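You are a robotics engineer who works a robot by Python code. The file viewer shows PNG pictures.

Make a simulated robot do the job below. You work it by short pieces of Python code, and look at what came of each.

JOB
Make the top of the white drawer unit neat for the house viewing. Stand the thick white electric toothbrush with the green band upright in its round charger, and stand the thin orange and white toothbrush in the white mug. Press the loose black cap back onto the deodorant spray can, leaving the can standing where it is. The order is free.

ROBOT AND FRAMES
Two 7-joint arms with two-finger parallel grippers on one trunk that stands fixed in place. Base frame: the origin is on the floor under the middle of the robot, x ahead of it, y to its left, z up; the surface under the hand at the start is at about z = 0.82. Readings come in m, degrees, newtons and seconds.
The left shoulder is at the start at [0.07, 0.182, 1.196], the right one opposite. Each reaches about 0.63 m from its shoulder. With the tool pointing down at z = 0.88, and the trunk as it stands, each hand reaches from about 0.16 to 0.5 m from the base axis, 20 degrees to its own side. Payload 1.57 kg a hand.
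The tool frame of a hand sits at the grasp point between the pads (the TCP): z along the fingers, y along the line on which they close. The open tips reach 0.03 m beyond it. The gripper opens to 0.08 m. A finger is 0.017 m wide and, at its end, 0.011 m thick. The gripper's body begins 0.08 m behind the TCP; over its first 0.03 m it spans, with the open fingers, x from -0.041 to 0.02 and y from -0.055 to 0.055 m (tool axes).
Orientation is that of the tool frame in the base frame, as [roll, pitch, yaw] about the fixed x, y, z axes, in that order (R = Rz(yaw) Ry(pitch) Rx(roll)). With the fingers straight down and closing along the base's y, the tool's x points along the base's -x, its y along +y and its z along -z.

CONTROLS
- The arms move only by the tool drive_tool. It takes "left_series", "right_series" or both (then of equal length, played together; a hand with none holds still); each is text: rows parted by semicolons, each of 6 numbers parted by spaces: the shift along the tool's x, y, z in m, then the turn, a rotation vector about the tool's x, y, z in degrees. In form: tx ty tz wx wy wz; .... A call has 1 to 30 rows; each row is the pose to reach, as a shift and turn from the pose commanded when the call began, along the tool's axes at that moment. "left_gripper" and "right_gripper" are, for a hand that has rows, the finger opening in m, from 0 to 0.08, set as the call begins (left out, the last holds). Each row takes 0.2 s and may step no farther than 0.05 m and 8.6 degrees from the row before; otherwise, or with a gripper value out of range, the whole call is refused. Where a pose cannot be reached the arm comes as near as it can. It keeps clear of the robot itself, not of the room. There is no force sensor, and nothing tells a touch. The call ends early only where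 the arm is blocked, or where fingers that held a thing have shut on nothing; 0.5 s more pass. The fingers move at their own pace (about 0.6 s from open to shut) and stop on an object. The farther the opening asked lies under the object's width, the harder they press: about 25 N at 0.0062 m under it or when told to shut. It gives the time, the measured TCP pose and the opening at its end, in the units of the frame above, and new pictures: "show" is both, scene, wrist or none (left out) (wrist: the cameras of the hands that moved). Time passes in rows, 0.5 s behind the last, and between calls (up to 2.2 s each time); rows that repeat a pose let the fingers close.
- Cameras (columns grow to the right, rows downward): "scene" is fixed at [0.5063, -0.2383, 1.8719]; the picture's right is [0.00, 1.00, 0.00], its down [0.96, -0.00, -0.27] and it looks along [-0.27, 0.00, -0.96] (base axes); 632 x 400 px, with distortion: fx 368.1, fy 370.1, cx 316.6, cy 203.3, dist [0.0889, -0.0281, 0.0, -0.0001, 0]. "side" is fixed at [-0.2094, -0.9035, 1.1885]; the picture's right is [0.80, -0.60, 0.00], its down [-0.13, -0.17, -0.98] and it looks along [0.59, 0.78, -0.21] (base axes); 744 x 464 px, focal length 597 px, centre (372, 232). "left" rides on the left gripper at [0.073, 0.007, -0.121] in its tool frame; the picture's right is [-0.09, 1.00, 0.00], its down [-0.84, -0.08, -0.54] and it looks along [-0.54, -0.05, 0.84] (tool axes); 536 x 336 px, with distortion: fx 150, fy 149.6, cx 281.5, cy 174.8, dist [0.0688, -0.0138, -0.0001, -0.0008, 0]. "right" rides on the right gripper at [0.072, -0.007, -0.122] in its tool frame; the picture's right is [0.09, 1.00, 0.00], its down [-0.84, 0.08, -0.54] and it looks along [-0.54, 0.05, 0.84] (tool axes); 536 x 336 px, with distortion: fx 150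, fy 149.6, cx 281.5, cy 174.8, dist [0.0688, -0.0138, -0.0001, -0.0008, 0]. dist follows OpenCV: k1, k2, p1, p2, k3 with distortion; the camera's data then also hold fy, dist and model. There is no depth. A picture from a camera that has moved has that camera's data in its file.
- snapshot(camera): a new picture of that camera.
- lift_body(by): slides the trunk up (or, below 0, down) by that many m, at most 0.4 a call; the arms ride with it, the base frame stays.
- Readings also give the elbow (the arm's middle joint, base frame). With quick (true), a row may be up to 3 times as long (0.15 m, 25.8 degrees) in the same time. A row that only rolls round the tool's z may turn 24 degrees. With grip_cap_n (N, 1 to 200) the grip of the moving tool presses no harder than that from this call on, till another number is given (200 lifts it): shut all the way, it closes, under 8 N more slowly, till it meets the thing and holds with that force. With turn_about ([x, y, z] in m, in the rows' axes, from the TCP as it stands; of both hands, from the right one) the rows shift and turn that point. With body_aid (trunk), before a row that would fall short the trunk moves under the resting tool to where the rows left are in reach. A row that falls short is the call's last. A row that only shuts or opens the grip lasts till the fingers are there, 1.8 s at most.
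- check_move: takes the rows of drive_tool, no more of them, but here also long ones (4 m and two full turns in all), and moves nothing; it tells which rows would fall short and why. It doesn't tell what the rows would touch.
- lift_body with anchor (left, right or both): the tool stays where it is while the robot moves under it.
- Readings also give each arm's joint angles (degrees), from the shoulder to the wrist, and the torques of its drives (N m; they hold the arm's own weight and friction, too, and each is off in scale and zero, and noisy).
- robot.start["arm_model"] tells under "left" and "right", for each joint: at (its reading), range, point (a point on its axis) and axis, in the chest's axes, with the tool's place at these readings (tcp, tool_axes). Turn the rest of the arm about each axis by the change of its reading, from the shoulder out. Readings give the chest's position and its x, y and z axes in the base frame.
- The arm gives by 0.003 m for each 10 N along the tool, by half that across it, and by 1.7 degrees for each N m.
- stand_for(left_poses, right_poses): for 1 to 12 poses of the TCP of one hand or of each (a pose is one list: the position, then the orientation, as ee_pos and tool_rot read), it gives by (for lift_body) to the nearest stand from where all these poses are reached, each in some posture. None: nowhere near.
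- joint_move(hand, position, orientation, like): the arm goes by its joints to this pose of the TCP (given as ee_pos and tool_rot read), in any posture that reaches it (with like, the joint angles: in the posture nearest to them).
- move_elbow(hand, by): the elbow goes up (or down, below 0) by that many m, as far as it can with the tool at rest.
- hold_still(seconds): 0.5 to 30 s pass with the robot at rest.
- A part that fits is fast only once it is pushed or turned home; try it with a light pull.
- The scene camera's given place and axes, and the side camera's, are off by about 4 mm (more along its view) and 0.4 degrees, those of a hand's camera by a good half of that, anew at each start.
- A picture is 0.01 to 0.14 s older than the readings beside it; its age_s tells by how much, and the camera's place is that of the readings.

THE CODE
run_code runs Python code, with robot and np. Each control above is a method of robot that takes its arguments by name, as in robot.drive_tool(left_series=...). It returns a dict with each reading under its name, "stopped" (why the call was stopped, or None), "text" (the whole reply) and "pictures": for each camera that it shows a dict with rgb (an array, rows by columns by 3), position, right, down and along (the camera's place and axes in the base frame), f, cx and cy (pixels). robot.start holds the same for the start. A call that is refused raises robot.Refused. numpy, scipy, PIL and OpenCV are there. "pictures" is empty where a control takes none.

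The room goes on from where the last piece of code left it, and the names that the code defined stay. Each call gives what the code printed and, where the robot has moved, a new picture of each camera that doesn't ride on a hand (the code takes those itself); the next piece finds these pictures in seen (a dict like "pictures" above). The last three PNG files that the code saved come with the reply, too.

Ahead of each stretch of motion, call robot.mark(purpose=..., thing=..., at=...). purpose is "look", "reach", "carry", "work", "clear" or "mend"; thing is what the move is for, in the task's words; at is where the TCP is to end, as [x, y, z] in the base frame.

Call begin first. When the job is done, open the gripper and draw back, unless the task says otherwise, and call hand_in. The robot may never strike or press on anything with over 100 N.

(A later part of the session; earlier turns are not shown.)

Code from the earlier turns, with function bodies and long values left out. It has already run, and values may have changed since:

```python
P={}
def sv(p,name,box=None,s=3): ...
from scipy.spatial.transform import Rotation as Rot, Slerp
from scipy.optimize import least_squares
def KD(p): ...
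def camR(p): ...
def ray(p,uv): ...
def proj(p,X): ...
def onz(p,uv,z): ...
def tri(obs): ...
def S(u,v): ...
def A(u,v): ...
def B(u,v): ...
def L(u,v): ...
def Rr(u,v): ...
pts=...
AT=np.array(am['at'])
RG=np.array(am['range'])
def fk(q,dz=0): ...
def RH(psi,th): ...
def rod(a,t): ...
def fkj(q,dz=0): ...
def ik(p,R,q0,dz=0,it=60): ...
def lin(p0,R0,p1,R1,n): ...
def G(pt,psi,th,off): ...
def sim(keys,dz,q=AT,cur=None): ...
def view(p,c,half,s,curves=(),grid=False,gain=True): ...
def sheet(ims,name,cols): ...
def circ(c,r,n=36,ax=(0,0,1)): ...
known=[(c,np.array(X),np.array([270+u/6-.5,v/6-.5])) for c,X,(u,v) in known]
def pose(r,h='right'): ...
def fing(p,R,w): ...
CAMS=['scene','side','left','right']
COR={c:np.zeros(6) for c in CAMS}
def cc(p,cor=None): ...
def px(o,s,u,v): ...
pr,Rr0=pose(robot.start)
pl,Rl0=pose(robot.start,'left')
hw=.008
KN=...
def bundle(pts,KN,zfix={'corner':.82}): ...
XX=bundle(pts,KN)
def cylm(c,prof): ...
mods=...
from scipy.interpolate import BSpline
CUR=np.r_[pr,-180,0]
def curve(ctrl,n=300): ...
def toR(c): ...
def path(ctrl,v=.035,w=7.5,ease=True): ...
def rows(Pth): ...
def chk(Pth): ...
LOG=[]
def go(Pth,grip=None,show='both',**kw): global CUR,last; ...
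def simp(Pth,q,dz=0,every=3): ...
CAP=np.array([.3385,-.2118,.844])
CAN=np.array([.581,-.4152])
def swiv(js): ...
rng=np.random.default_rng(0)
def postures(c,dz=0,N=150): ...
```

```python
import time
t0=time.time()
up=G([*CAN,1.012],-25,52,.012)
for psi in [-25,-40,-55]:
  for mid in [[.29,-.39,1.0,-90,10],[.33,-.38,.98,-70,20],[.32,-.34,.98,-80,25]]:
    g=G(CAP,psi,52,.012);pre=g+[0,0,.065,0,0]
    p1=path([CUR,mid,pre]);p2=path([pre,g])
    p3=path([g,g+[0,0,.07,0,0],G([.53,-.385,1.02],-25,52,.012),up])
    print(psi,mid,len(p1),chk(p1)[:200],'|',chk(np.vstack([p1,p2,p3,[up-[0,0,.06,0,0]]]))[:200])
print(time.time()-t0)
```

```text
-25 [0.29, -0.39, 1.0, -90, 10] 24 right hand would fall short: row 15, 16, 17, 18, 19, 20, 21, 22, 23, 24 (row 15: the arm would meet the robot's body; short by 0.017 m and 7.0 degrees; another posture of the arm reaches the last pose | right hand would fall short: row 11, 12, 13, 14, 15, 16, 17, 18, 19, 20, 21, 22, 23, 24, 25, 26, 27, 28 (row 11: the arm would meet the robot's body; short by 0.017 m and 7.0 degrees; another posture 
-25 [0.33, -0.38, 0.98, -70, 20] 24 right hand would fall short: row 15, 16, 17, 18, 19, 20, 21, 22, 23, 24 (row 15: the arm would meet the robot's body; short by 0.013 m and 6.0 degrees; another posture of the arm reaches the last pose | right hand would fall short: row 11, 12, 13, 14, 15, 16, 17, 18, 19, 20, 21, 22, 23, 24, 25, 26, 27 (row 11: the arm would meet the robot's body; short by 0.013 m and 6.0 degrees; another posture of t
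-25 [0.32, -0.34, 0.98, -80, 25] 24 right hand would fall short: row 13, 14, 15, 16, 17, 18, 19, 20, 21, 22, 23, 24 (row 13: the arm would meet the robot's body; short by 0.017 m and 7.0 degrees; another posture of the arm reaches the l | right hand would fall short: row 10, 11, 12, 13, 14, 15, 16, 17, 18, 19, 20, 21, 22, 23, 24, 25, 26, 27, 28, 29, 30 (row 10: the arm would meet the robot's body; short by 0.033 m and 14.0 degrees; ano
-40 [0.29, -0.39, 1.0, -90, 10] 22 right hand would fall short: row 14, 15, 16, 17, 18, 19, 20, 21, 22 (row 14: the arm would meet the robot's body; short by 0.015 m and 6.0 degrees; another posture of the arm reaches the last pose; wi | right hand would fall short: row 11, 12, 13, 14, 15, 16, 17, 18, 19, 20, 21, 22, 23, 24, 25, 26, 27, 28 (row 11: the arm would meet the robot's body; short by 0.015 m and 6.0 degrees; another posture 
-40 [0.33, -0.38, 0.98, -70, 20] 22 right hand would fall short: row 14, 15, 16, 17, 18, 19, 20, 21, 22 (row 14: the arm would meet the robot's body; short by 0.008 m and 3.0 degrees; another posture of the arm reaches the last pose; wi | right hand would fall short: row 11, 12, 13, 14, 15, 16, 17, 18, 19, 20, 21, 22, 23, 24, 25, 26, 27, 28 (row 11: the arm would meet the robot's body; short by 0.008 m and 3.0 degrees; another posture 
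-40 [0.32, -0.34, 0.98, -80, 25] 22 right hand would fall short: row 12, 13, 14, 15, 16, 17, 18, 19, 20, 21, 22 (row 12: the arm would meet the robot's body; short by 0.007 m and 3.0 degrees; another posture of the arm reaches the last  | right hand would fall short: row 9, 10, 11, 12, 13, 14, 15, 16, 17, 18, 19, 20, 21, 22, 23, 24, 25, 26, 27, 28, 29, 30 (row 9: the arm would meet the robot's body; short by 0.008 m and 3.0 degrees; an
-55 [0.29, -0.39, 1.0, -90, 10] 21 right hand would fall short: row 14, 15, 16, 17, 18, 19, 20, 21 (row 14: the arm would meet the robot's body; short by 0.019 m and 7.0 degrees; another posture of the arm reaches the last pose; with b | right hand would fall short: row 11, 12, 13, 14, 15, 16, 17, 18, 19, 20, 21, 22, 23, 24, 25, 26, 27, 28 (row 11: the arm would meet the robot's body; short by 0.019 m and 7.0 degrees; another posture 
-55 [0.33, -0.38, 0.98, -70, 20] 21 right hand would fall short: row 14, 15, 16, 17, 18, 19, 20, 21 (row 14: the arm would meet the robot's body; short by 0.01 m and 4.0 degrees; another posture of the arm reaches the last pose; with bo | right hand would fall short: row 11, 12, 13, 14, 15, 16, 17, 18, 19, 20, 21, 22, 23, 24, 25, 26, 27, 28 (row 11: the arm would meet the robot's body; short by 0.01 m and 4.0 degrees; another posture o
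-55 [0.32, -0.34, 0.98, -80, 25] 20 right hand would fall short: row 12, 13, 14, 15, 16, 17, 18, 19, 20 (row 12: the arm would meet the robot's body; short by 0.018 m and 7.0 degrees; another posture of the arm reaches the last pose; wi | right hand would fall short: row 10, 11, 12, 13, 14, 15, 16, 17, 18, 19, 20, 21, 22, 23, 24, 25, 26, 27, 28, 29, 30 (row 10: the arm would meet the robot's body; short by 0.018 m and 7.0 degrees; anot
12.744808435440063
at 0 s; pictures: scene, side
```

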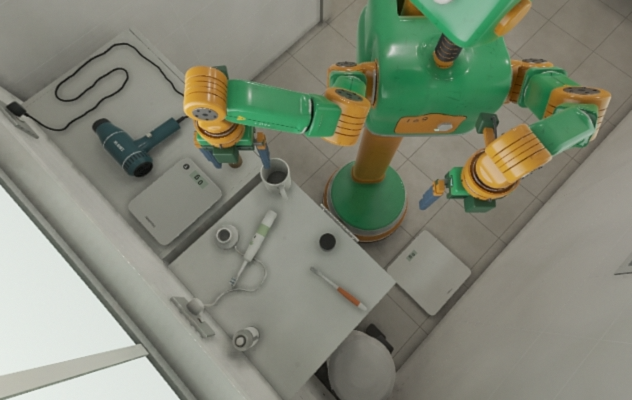

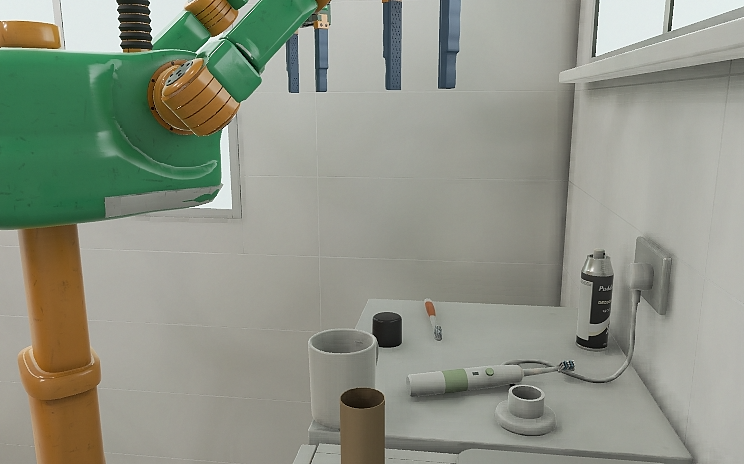

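```python
import re
def sc(Pth):
    t=chk(Pth);m=re.search(r'\((.*?); short',t);return m.group(1)+' n=%d'%(t.split('(')[0].count(',')+1) if m else 'OK'
for psi in [0,20,40,60,-285]:
    g=G(CAP,psi,52,.012);pre=g+[0,0,.065,0,0]
    p1=path([CUR,[.29,-.36,1.0,(psi-180)/2,10],pre]);p2=path([pre,g])
    o=-360 if psi<-200 else 0
    u=up+[0,0,0,o,0]
    p3=path([g,g+[0,0,.07,0,0],G([.56,-.3,1.02],0+o,52,.012),u])
    print(psi,len(p1),sc(p1),'|',sc(np.vstack([p1,p2,p3,[u-[0,0,.06,0,0]]])))
eb=G([.305,-.396,.835],-26,0,.017)
pe=np.vstack([path([CUR,eb+[0,0,.1,0,0],eb])])
print('eb',sc(pe))
for psi in [-60,-75,-90]:
    ch=G([.32,-.498,.9],psi,90,.017)
    pc=path([eb,eb+[0,0,.13,0,0],ch+[0,0,.1,0,0],ch]);print('chg',psi,sc(np.vstack([pe,pc])))
for th in [0,-30,-45]:
    o=G([.46,-.18,.826],-126,th,.025);print('or',th,sc(path([CUR,o+[0,0,.1,0,0],o])))
for psi in [-25,-45]:
    pre=G(CAP+[0,0,.065],psi,52,.012)
    for q0 in [[-20,3,-15,122,138,54,51],[10,40,-60,122,150,85,95],[0,41,-59,122,-32,-86,-87]]:
        q,e,js=ik(pre[:3],toR(pre),q0);print(psi,q.round(),e)
        print(np.array([fkj(AT+(q-AT)*s)[0] for s in np.linspace(0,1,8)]).round(3).tolist())
```

```text
0 27 row 15: the arm would meet the robot's body n=13 | row 10: the arm would meet the robot's body n=21
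20 30 row 17: the arm would meet the robot's body n=14 | row 11: the arm would meet the robot's body n=18
40 32 row 19: the arm would meet the robot's body n=12 | row 12: the arm would meet the robot's body n=16
60 35 row 19: joint 4 at its end (1 is at the shoulder) n=4 | row 13: joint 4 at its end (1 is at the shoulder) n=4
-285 18 row 13: joint 6, 7 at its end (1 is at the shoulder) n=6 | row 10: joint 7 at its end (1 is at the shoulder) n=17
eb OK
chg -60 OK
chg -75 row 25: joint 2, 5 at its end (1 is at the shoulder) n=6
chg -90 OK
or 0 OK
or -30 OK
or -45 OK
-25 [-27.   4. -17. 139. 143.  71.  39.] 1.501103403648486e-05
[[0.249, -0.381, 1.234], [0.253, -0.418, 1.186], [0.253, -0.454, 1.163], [0.27, -0.476, 1.158], [0.314, -0.468, 1.144], [0.366, -0.419, 1.093], [0.381, -0.328, 1.004], [0.33, -0.208, 0.916]]
-25 [  7.  46. -59. 139. 156. 100.  86.] 8.282214305351839e-06
[[0.249, -0.381, 1.234], [0.229, -0.427, 1.21], [0.211, -0.468, 1.225], [0.227, -0.483, 1.269], [0.297, -0.457, 1.297], [0.393, -0.387, 1.246], [0.43, -0.294, 1.096], [0.33, -0.208, 0.916]]
-25 [  3.  44. -55. 139. -26. -99. -97.] 2.4826243812112422e-05
[[0.249, -0.381, 1.234], [0.123, -0.484, 1.269], [0.069, -0.463, 1.427], [0.186, -0.351, 1.551], [0.385, -0.231, 1.502], [0.508, -0.166, 1.298], [0.479, -0.165, 1.066], [0.33, -0.208, 0.916]]
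-45 [-20. -15. -20. 127. 119.  77.  49.] 2.4769833180035067e-06
[[0.249, -0.381, 1.234], [0.255, -0.407, 1.199], [0.264, -0.429, 1.177], [0.288, -0.437, 1.161], [0.327, -0.421, 1.13], [0.362, -0.376, 1.072], [0.37, -0.302, 0.992], [0.332, -0.205, 0.916]]
-45 [  5.  23. -50. 127. 143. 114.  80.] 5.8777138351836684e-05
[[0.249, -0.381, 1.234], [0.243, -0.41, 1.211], [0.243, -0.436, 1.211], [0.267, -0.447, 1.222], [0.321, -0.429, 1.218], [0.383, -0.377, 1.165], [0.403, -0.297, 1.052], [0.332, -0.205, 0.916]]
-45 [   6.   23.  -50.  127.  -36. -114. -100.] 4.4441445719467215e-06
[[0.249, -0.381, 1.234], [0.139, -0.486, 1.284], [0.117, -0.47, 1.45], [0.257, -0.362, 1.555], [0.451, -0.248, 1.479], [0.547, -0.186, 1.266], [0.493, -0.18, 1.047], [0.332, -0.205, 0.916]]
at 0 s; pictures: scene, side
```

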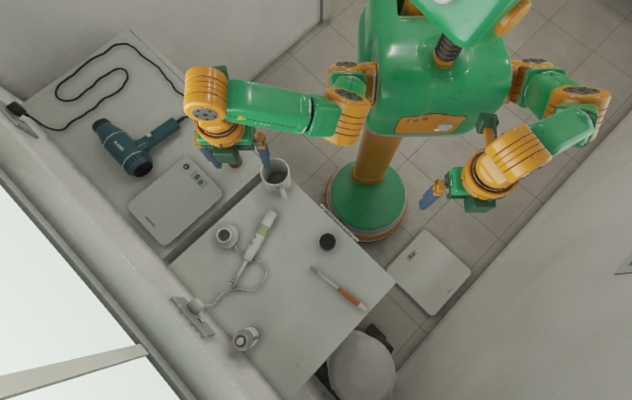

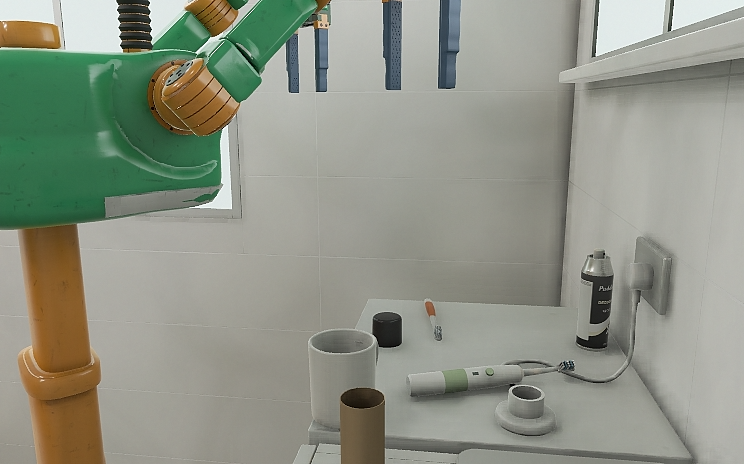

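```python
def Z(d): return np.array([0,0,d,0,0.])
for tl in [0,10,20]:
  eb=G([.307,-.395,.835],-26,-tl,.017)
  for psi in [-80,-95]:
    ch=G([.32,-.498,.9],psi,90-tl,.017)
    seq=[(CUR+eb+Z(.1))/2,eb+Z(.07),eb,eb+Z(.05),(eb+ch)/2+Z(.08),ch+Z(.05),ch,G([.32,-.498,.93],psi,75-tl,.08)]
    print(tl,psi,sc(np.array(seq)))
    for pc in [-50,-75]:
        g=G(CAP,pc,52,.012)
        s2=seq+[(seq[-1]+g)/2+Z(.04),g+Z(.06),g,g+Z(.04),(g+up)/2+Z(.03),up,up-Z(.05)]
        print('    cap',pc,sc(np.array(s2)))
```

```text
0 -80 row 6: joint 2, 5 at its end (1 is at the shoulder) n=3
    cap -50 row 6: joint 2, 5 at its end (1 is at the shoulder) n=9
    cap -75 row 6: joint 2, 5 at its end (1 is at the shoulder) n=9
0 -95 row 6: joint 2, 5 at its end (1 is at the shoulder) n=3
    cap -50 row 6: joint 2, 5 at its end (1 is at the shoulder) n=9
    cap -75 row 6: joint 2, 5 at its end (1 is at the shoulder) n=9
10 -80 row 6: joint 2, 5 at its end (1 is at the shoulder) n=3
    cap -50 row 6: joint 2, 5 at its end (1 is at the shoulder) n=9
    cap -75 row 6: joint 2, 5 at its end (1 is at the shoulder) n=9
10 -95 row 6: joint 2, 5 at its end (1 is at the shoulder) n=1
    cap -50 row 6: joint 2, 5 at its end (1 is at the shoulder) n=7
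    cap -75 row 6: joint 2, 5 at its end (1 is at the shoulder) n=7
20 -80 OK
    cap -50 row 9: joint 2, 3 at its end (1 is at the shoulder) n=5
    cap -75 row 9: joint 2, 3 at its end (1 is at the shoulder) n=6
20 -95 OK
    cap -50 row 9: joint 2, 3 at its end (1 is at the shoulder) n=6
    cap -75 row 9: joint 2, 3 at its end (1 is at the shoulder) n=6
at 0 s; pictures: scene, side
```

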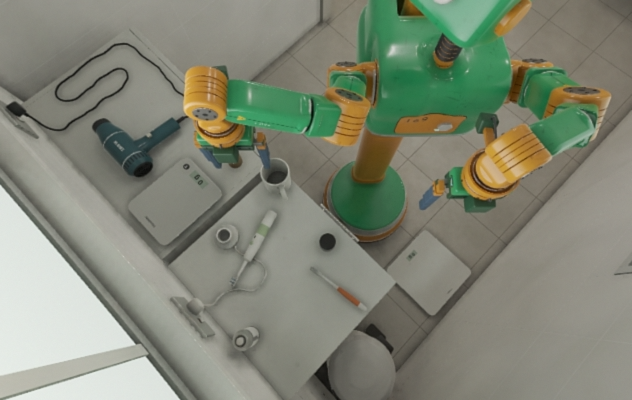

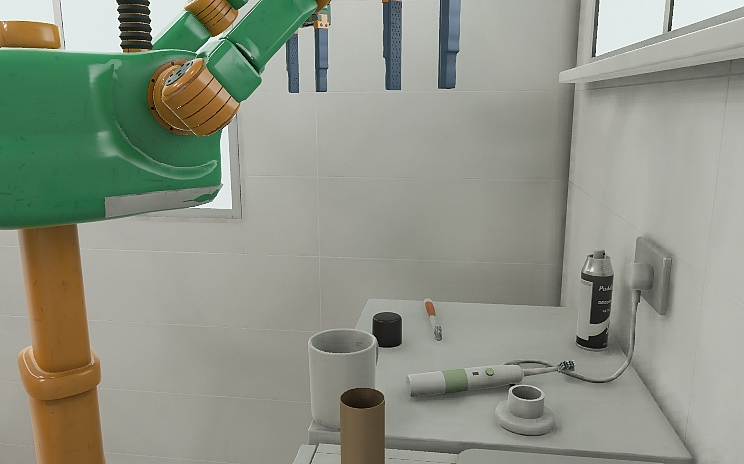

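```python
def jm(c,like):
    global CUR,last
    r=robot.joint_move(hand='right',position=[float(x) for x in c[:3]],orientation=[float(x) for x in Rot.from_matrix(toR(c)).as_euler('xyz',degrees=True)],like=[float(x) for x in like])
    CUR=np.array(c);last=r;LOG.append((CUR.copy(),r));print(r['text']);return r
def snaps(cs=('right','side','scene')):
    o={}
    for c in cs:
        o[c]=robot.snapshot(camera=c)['pictures'][c];o[c]['name']=c
    return o
CAP=np.array([.3385,-.2118,.845]);TH=50;OFF=.015
g=G(CAP,-35,TH,OFF);pre=g+Z(.07)
q,e,js=ik(pre[:3],toR(pre),[-24,4,-20,135,138,75,48]);print(q.round(),e,js.round(3))
robot.mark(purpose='reach',thing='black cap',at=g[:3].tolist())
r=jm(pre,q)
Q1=snaps()
capm=cylm(CAP,[(.0225,.82),(.0225,.859)])
p=cc(Q1['right'])
view(p,(268,168),(268,168),3,capm+[fing(*pose(r),.08)],gain=False).save('a.png')
view(p,proj(p,CAP)[0],(70,50),9,capm+[fing(*pose(r),.08)]).save('b.png')
view(cc(Q1['side']),(370,290),(90,70),7,capm+[fing(*pose(r),.08)]).save('c.png')
```

```text
[-20.  -1. -23. 137. 133.  83.  44.] 2.6342030082530382e-05 [[ 0.073 -0.13   1.196]
 [ 0.073 -0.183  1.196]
 [ 0.051 -0.182  1.134]
 [ 0.018 -0.17   0.984]
 [ 0.082 -0.147  0.995]
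 [ 0.197 -0.113  1.06 ]
 [ 0.232 -0.137  1.024]]
time: 4.9
left_ee_pos: [0.33, -0.0017, 1.2367]
left_tool_rot: [179.9, -0.1, -180.0]
left_grip_width: 0.0799
left_joint angles: [135.4, -4.7, -92.7, 46.5, 129.6, -115.0, 59.2]
left_joint torques: [6.17, 3.17, 0.89, -1.86, -0.05, -0.01, 0.01]
left_elbow: [0.2225, 0.1444, 1.3499]
right_ee_pos: [0.3296, -0.2055, 0.924]
right_tool_rot: [179.9, -50.0, -35.1]
right_grip_width: 0.0801
right_joint angles: [-19.6, -1.8, -22.2, 136.2, 133.1, 82.9, 43.5]
right_joint torques: [1.18, -0.95, -0.38, 2.85, -0.51, -0.53, 0.02]
right_elbow: [0.0159, -0.1695, 0.9865]
trunk travel left (down, up): [-0.833, 0.107]
chest position: [0.0022, -0.0007, 1.1964]
chest axes: [[1.0, 0.0, -0.0016], [0.0, 1.0, 0.0006], [0.0016, -0.0006, 1.0]]
at 5 s; pictures: scene, side, a.png, b.png, c.png
```

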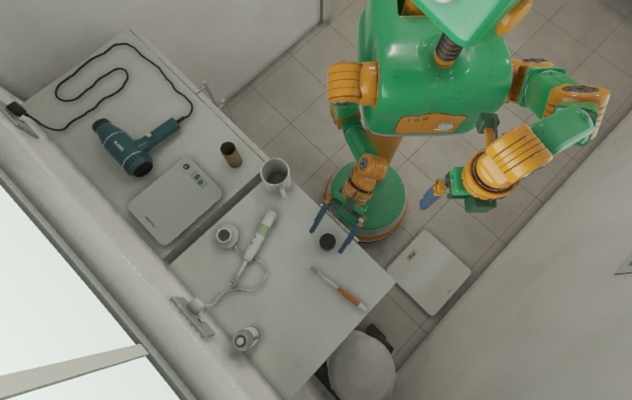

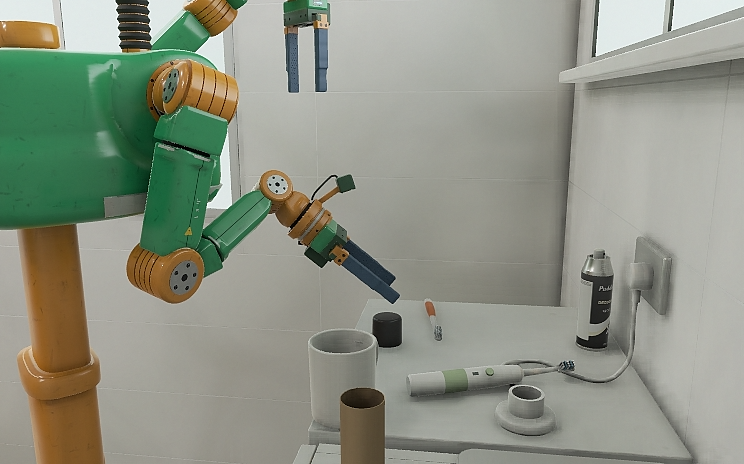

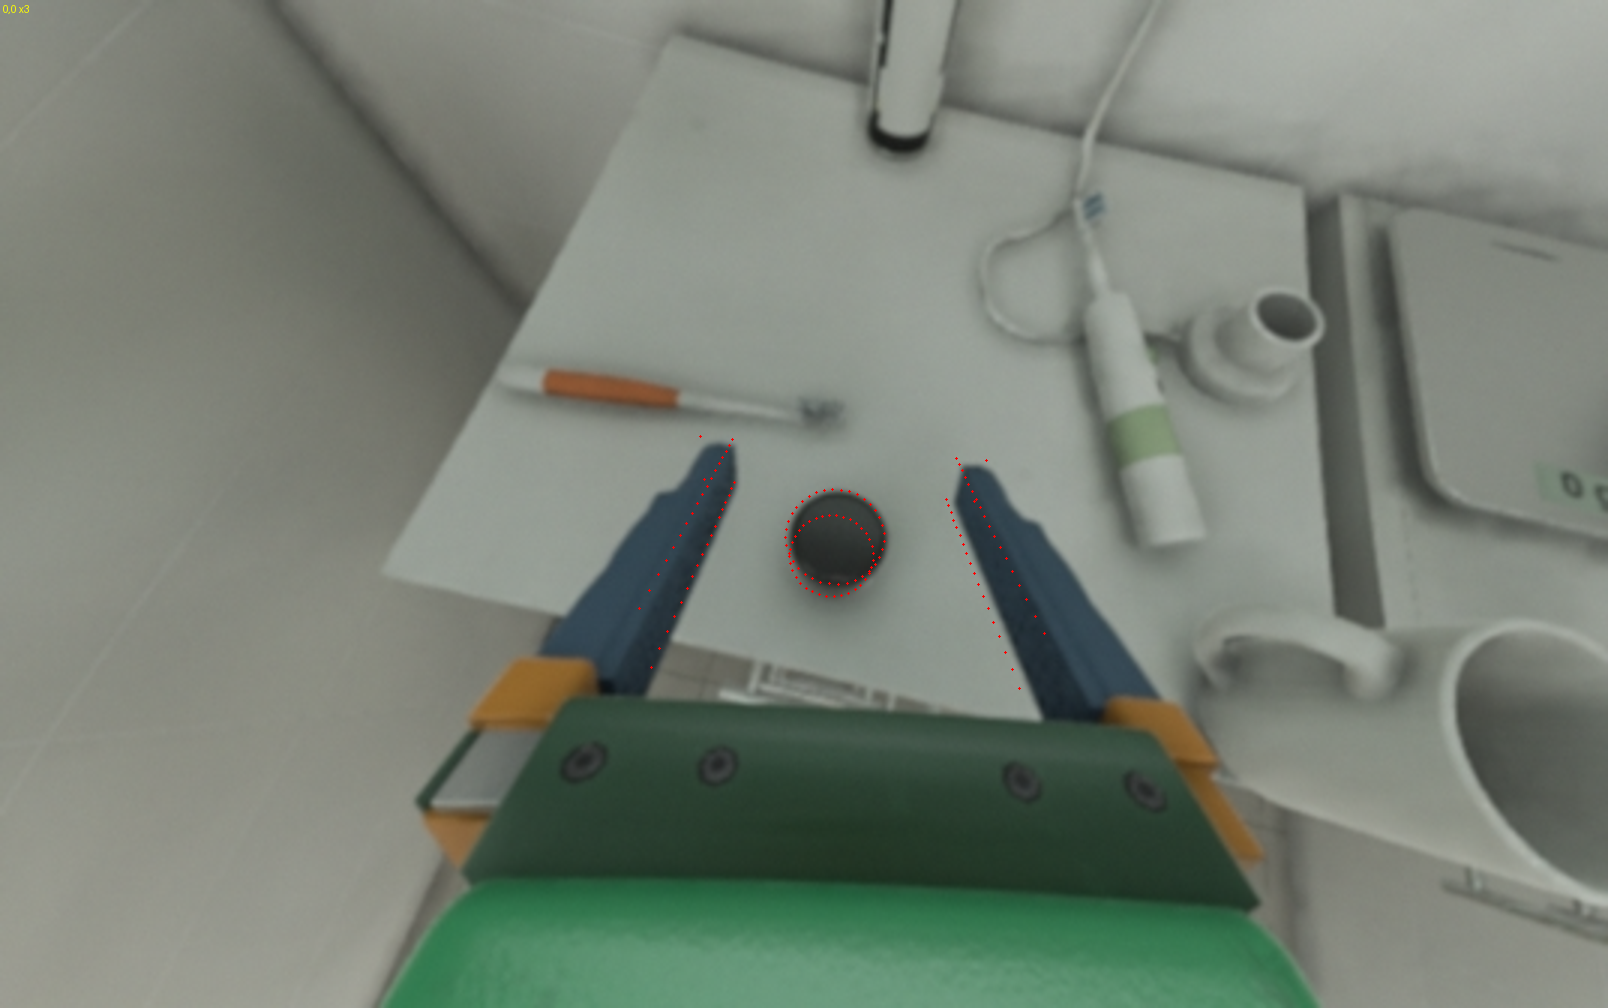

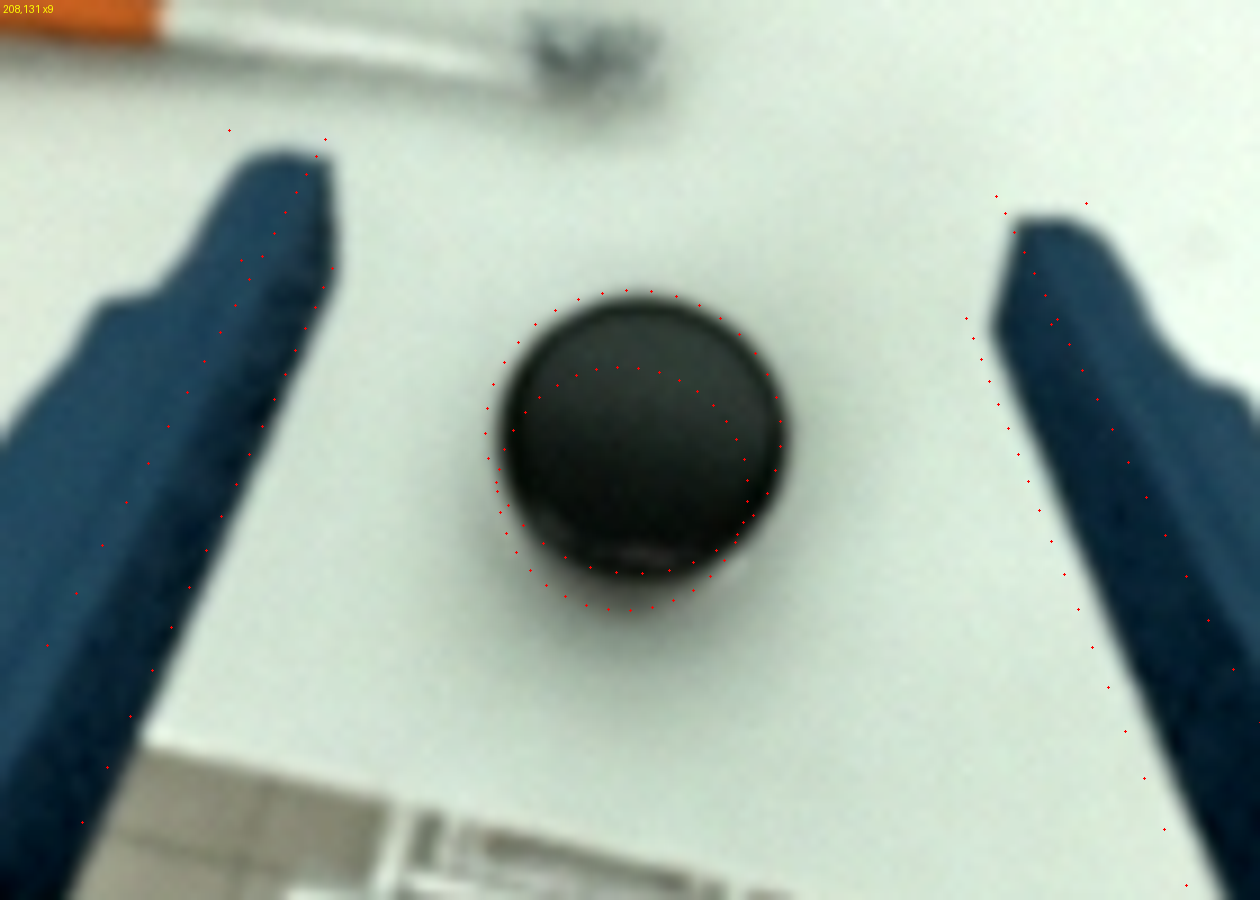

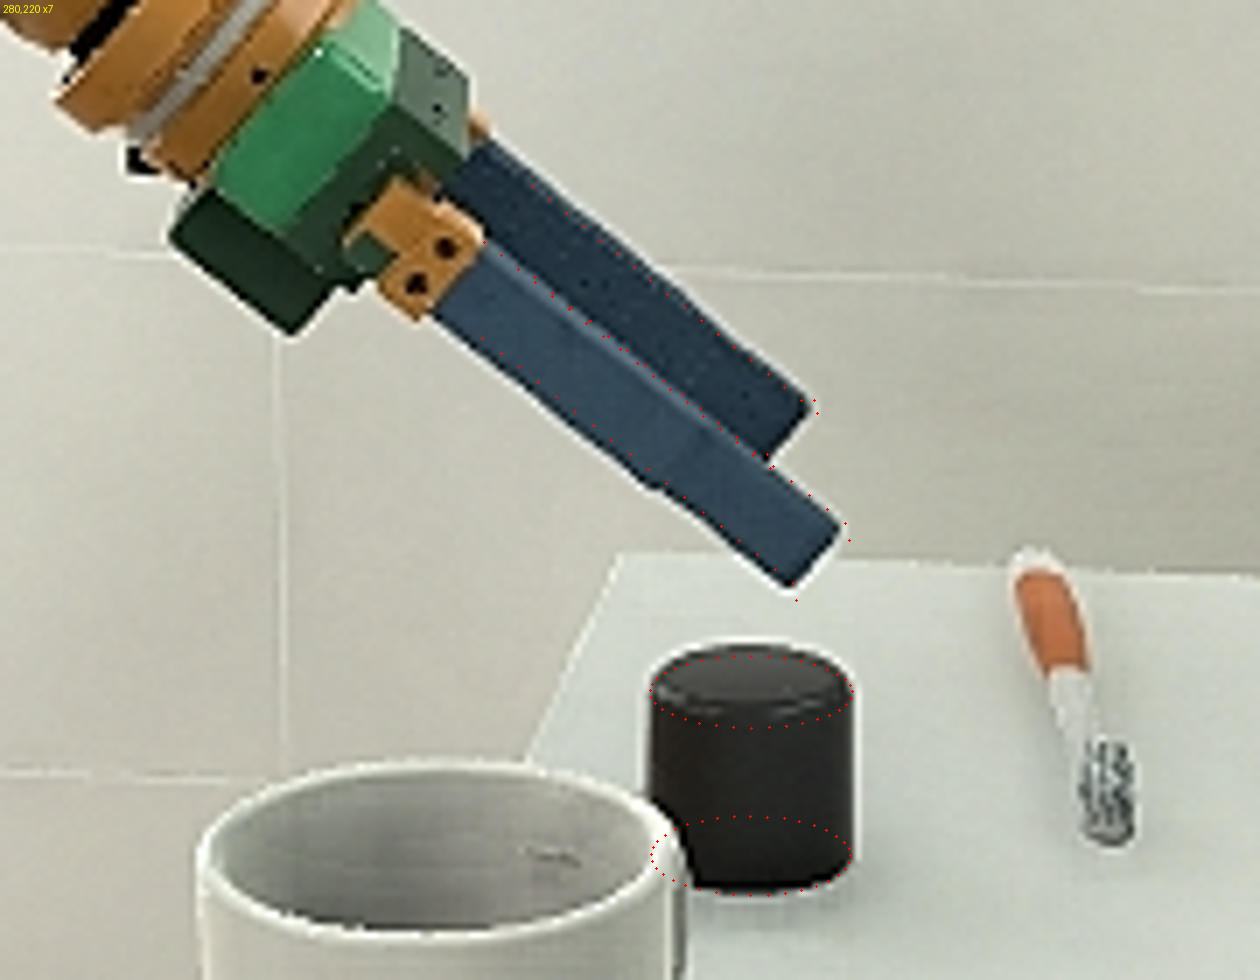

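```python
r=robot.snapshot(camera='right');print(r['text'],r.keys())
def camtool(p,pos,R): return R.T@(p['position']-pos),(R.T@camR(p)).T
print(camtool(P['right'],pr,Rr0))
print(camtool(Q1['right'],*pose(last)))
print(Q1['right']['position'],r['pictures']['right']['position'])
up=G([*CAN,1.012],-25,TH,OFF)
p2=path([CUR,g],v=.025)
p3=path([g,g+Z(.08),G([.53,-.385,1.025],-25,TH,OFF),up])
print(sc(p2),sc(np.vstack([p2,p3,[up-Z(.06)]])))
```

```text
taken dict_keys(['stopped', 'text', 'taken', 'pictures'])
(array([ 0.0727, -0.0086, -0.1207]), array([[ 0.0924,  0.9957,  0.0006],
       [-0.8369,  0.078 , -0.5417],
       [-0.5394,  0.0496,  0.8406]]))
(array([ 0.0724, -0.0069, -0.1233]), array([[ 0.0935,  0.9956,  0.0005],
       [-0.8369,  0.0788, -0.5417],
       [-0.5394,  0.0502,  0.8406]]))
[ 0.2945 -0.1721  1.0587] [ 0.2945 -0.1721  1.0587]
OK OK
at 5 s; pictures: scene, side
```

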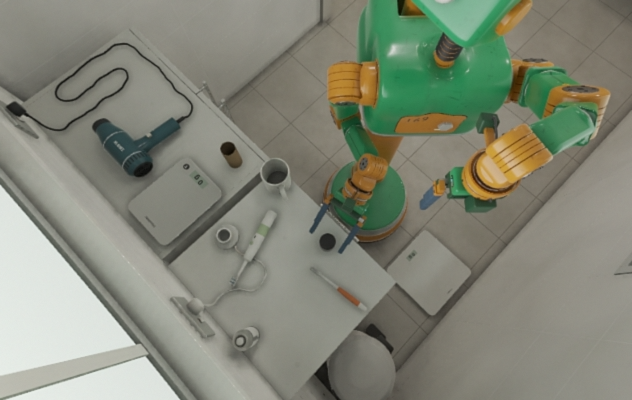

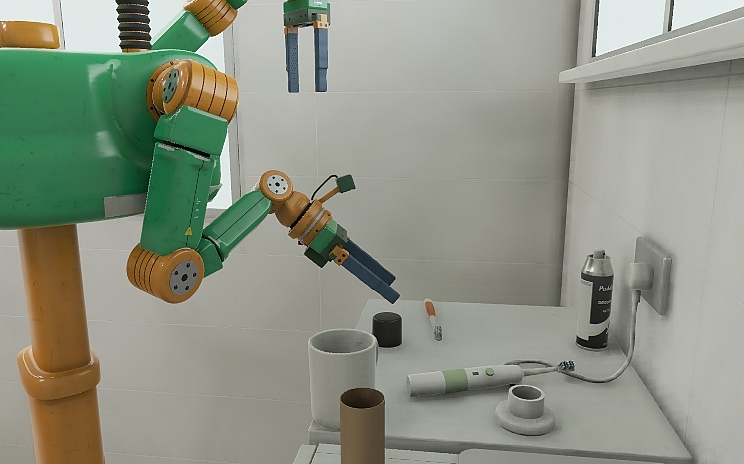

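```python
CT=np.array([.0722,-.0073,-.122])
def fixcam(p,pos,R,wt=.3):
    p['position_raw']=p.get('position_raw',np.array(p['position']))
    tp=(1-wt)*pos+wt*(p['position_raw']-R@CT)
    p['position']=tp+R@CT;p['tcp']=(tp,R);return p
fixcam(P['right'],pr,Rr0);fixcam(Q1['right'],(pose(last)[0]+CUR[:3])/2,pose(last)[1])
def look(free=True):
    Q=snaps();pp,R=pose(last);fixcam(Q['right'],(pp+CUR[:3])/2 if free else pp,R);return Q
r=go(p2,show=None)
r=go(np.array([CUR]),grip=0.0,show=None)
Q2=look()
p=cc(Q2['right']);fg=fing(*p['tcp'],r['right_grip_width'])
view(p,proj(p,CAP)[0],(70,50),9,capm+[fg]).save('b.png')
view(cc(Q2['side']),(370,310),(70,50),9,capm+[fg]).save('c.png')
```

```text
rows 5 stopped None pos [ 0.3287 -0.2044  0.8542] err mm [-0.3874  0.8092 -0.4418] rot err [-0.27 -0.05 -0.33] grip 0.0801
  q [-23.0, 0.5, -19.9, 119.0, 131.1, 67.6, 58.8] tau [1.02, -0.02, -0.08, 3.49, -0.5, -0.25, -0.04] elbow [0.0013, -0.1774, 0.9861] chest [0.0022, -0.0007, 1.1964]
rows 1 stopped None pos [ 0.3288 -0.205   0.8545] err mm [-0.2874  0.2092 -0.1418] rot err [-0.16  0.11 -0.13] grip 0.0464
  q [-23.0, 0.3, -19.9, 119.2, 131.2, 67.8, 58.5] tau [1.68, -0.85, -0.28, 3.22, -0.53, -0.35, 0.01] elbow [0.0013, -0.1774, 0.9861] chest [0.0021, -0.0007, 1.1964]
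at 8 s; pictures: scene, side, b.png, c.png
```

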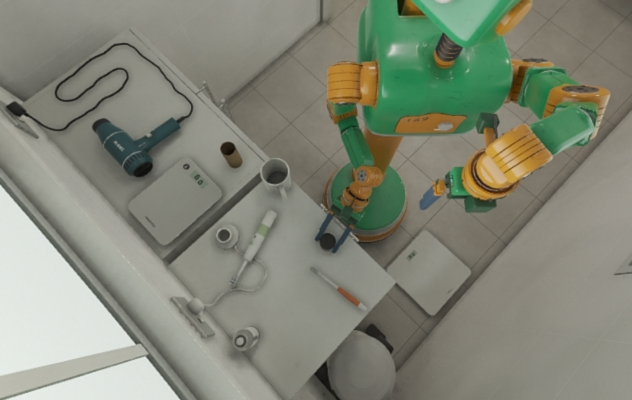

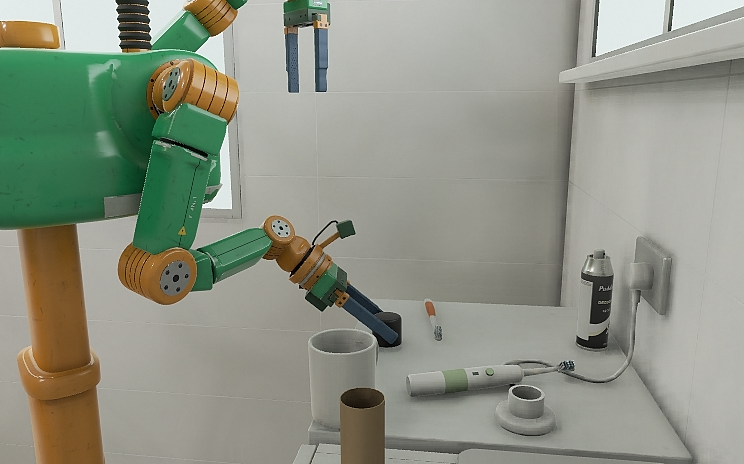

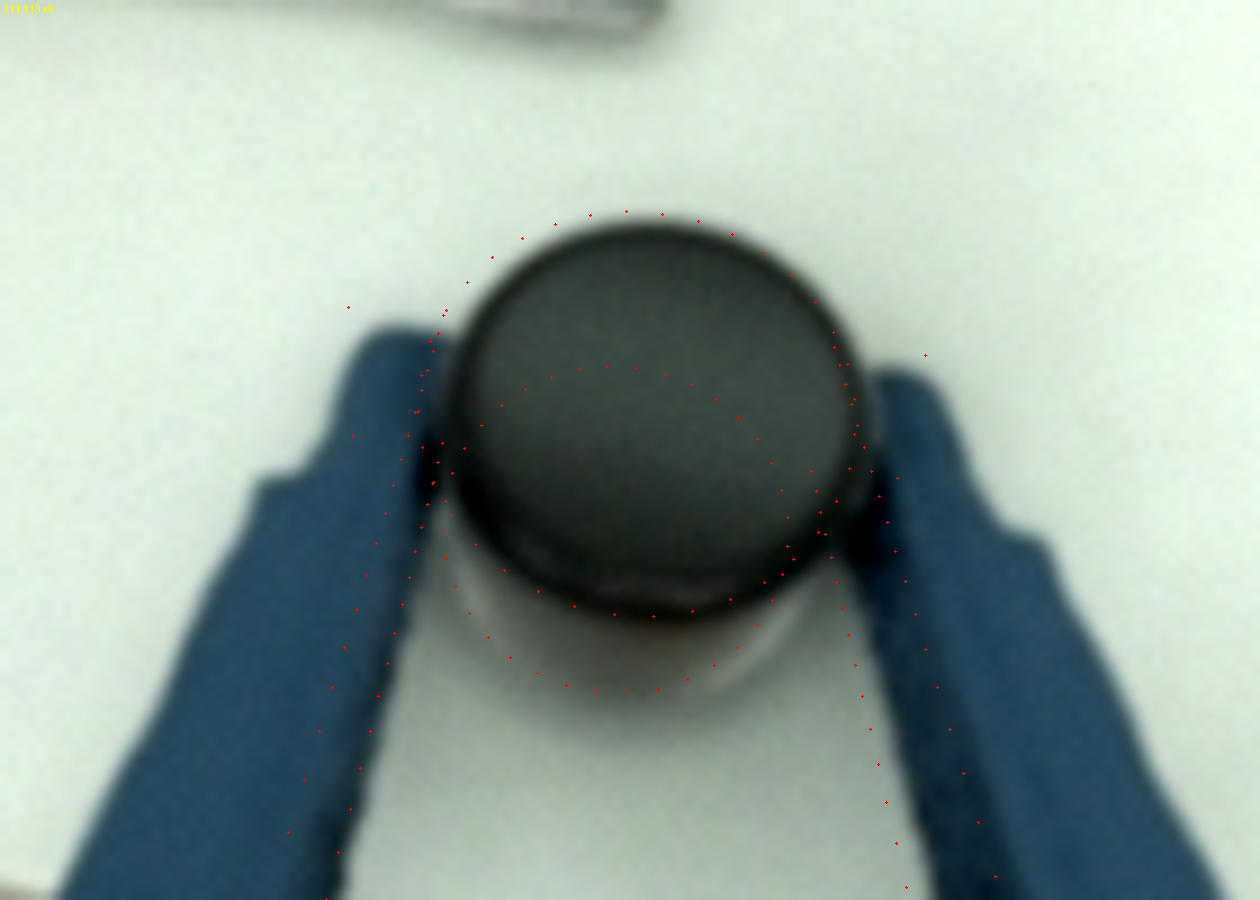

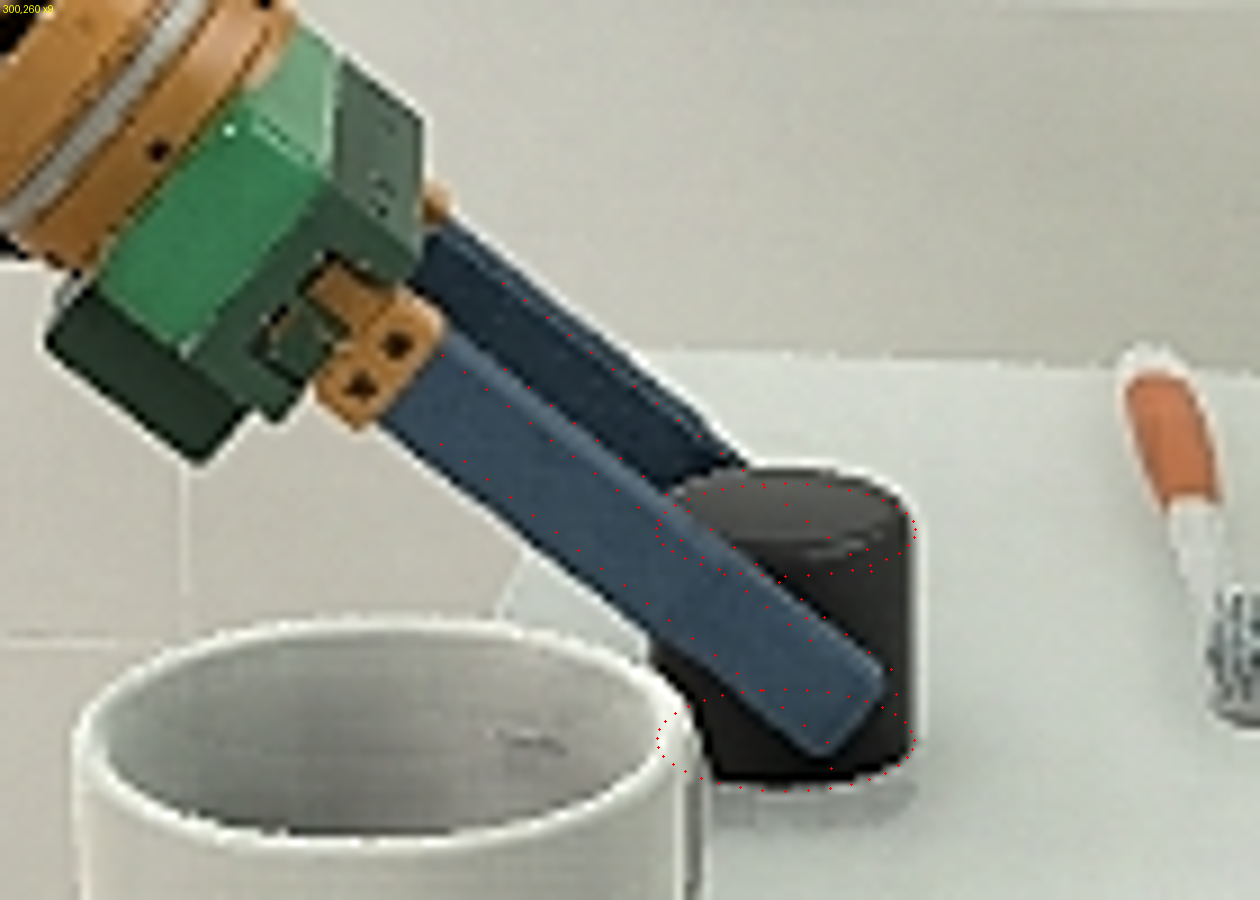

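```python
p3=path([CUR,CUR+Z(.09),G([.51,-.37,1.03],-25,TH,OFF),up])
for c in p3:
    cp=c[:3]+toR(c)[:,2]*OFF;print(round(np.linalg.norm(cp[:2]-CAN),3),round(cp[2]-.025,3),end=' | ')
s=sc(p3);print(s)
if s=='OK':
    robot.mark(purpose='carry',thing='black cap',at=(up-Z(.045))[:3].tolist())
    r=go(p3,show=None)
    Q3=look()
    canm=cylm(CAN,[(.0232,.82),(.0232,.937),(.016,.962),(.008,.971)]);cm=cylm(CAN,[(.0232,.987),(.0232,1.026)])
    p=cc(Q3['right']);fg=fing(*p['tcp'],r['right_grip_width'])
    view(p,proj(p,[*CAN,.97])[0],(70,60),8,canm+cm).save('a.png')
    p=cc(Q3['side']);view(p,proj(p,[*CAN,.98])[0],(60,55),9,canm+cm+[fg]).save('b.png')
    p=cc(Q3['scene']);view(p,proj(p,[*CAN,.98])[0],(45,40),11,canm+cm).save('c.png')
```

```text
0.316 0.833 | 0.311 0.858 | 0.296 0.887 | 0.275 0.912 | 0.25 0.932 | 0.221 0.948 | 0.192 0.961 | 0.161 0.972 | 0.13 0.981 | 0.098 0.988 | 0.066 0.991 | 0.034 0.992 | 0.011 0.989 | 0.0 0.987 | OK
rows 14 stopped None pos [ 0.5711 -0.4108  1.0196] err mm [ 0.5141 -0.4562 -2.0418] rot err [ 0.1   0.06 -0.12] grip 0.0464
  q [63.0, 4.6, 46.3, 58.8, 155.8, 60.9, -20.4] tau [7.33, 0.93, -1.69, 2.62, 0.18, -0.62, 0.06] elbow [0.2707, -0.2191, 1.1127] chest [0.0043, -0.0018, 1.1949]
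at 11 s; pictures: scene, side, a.png, b.png, c.png
```

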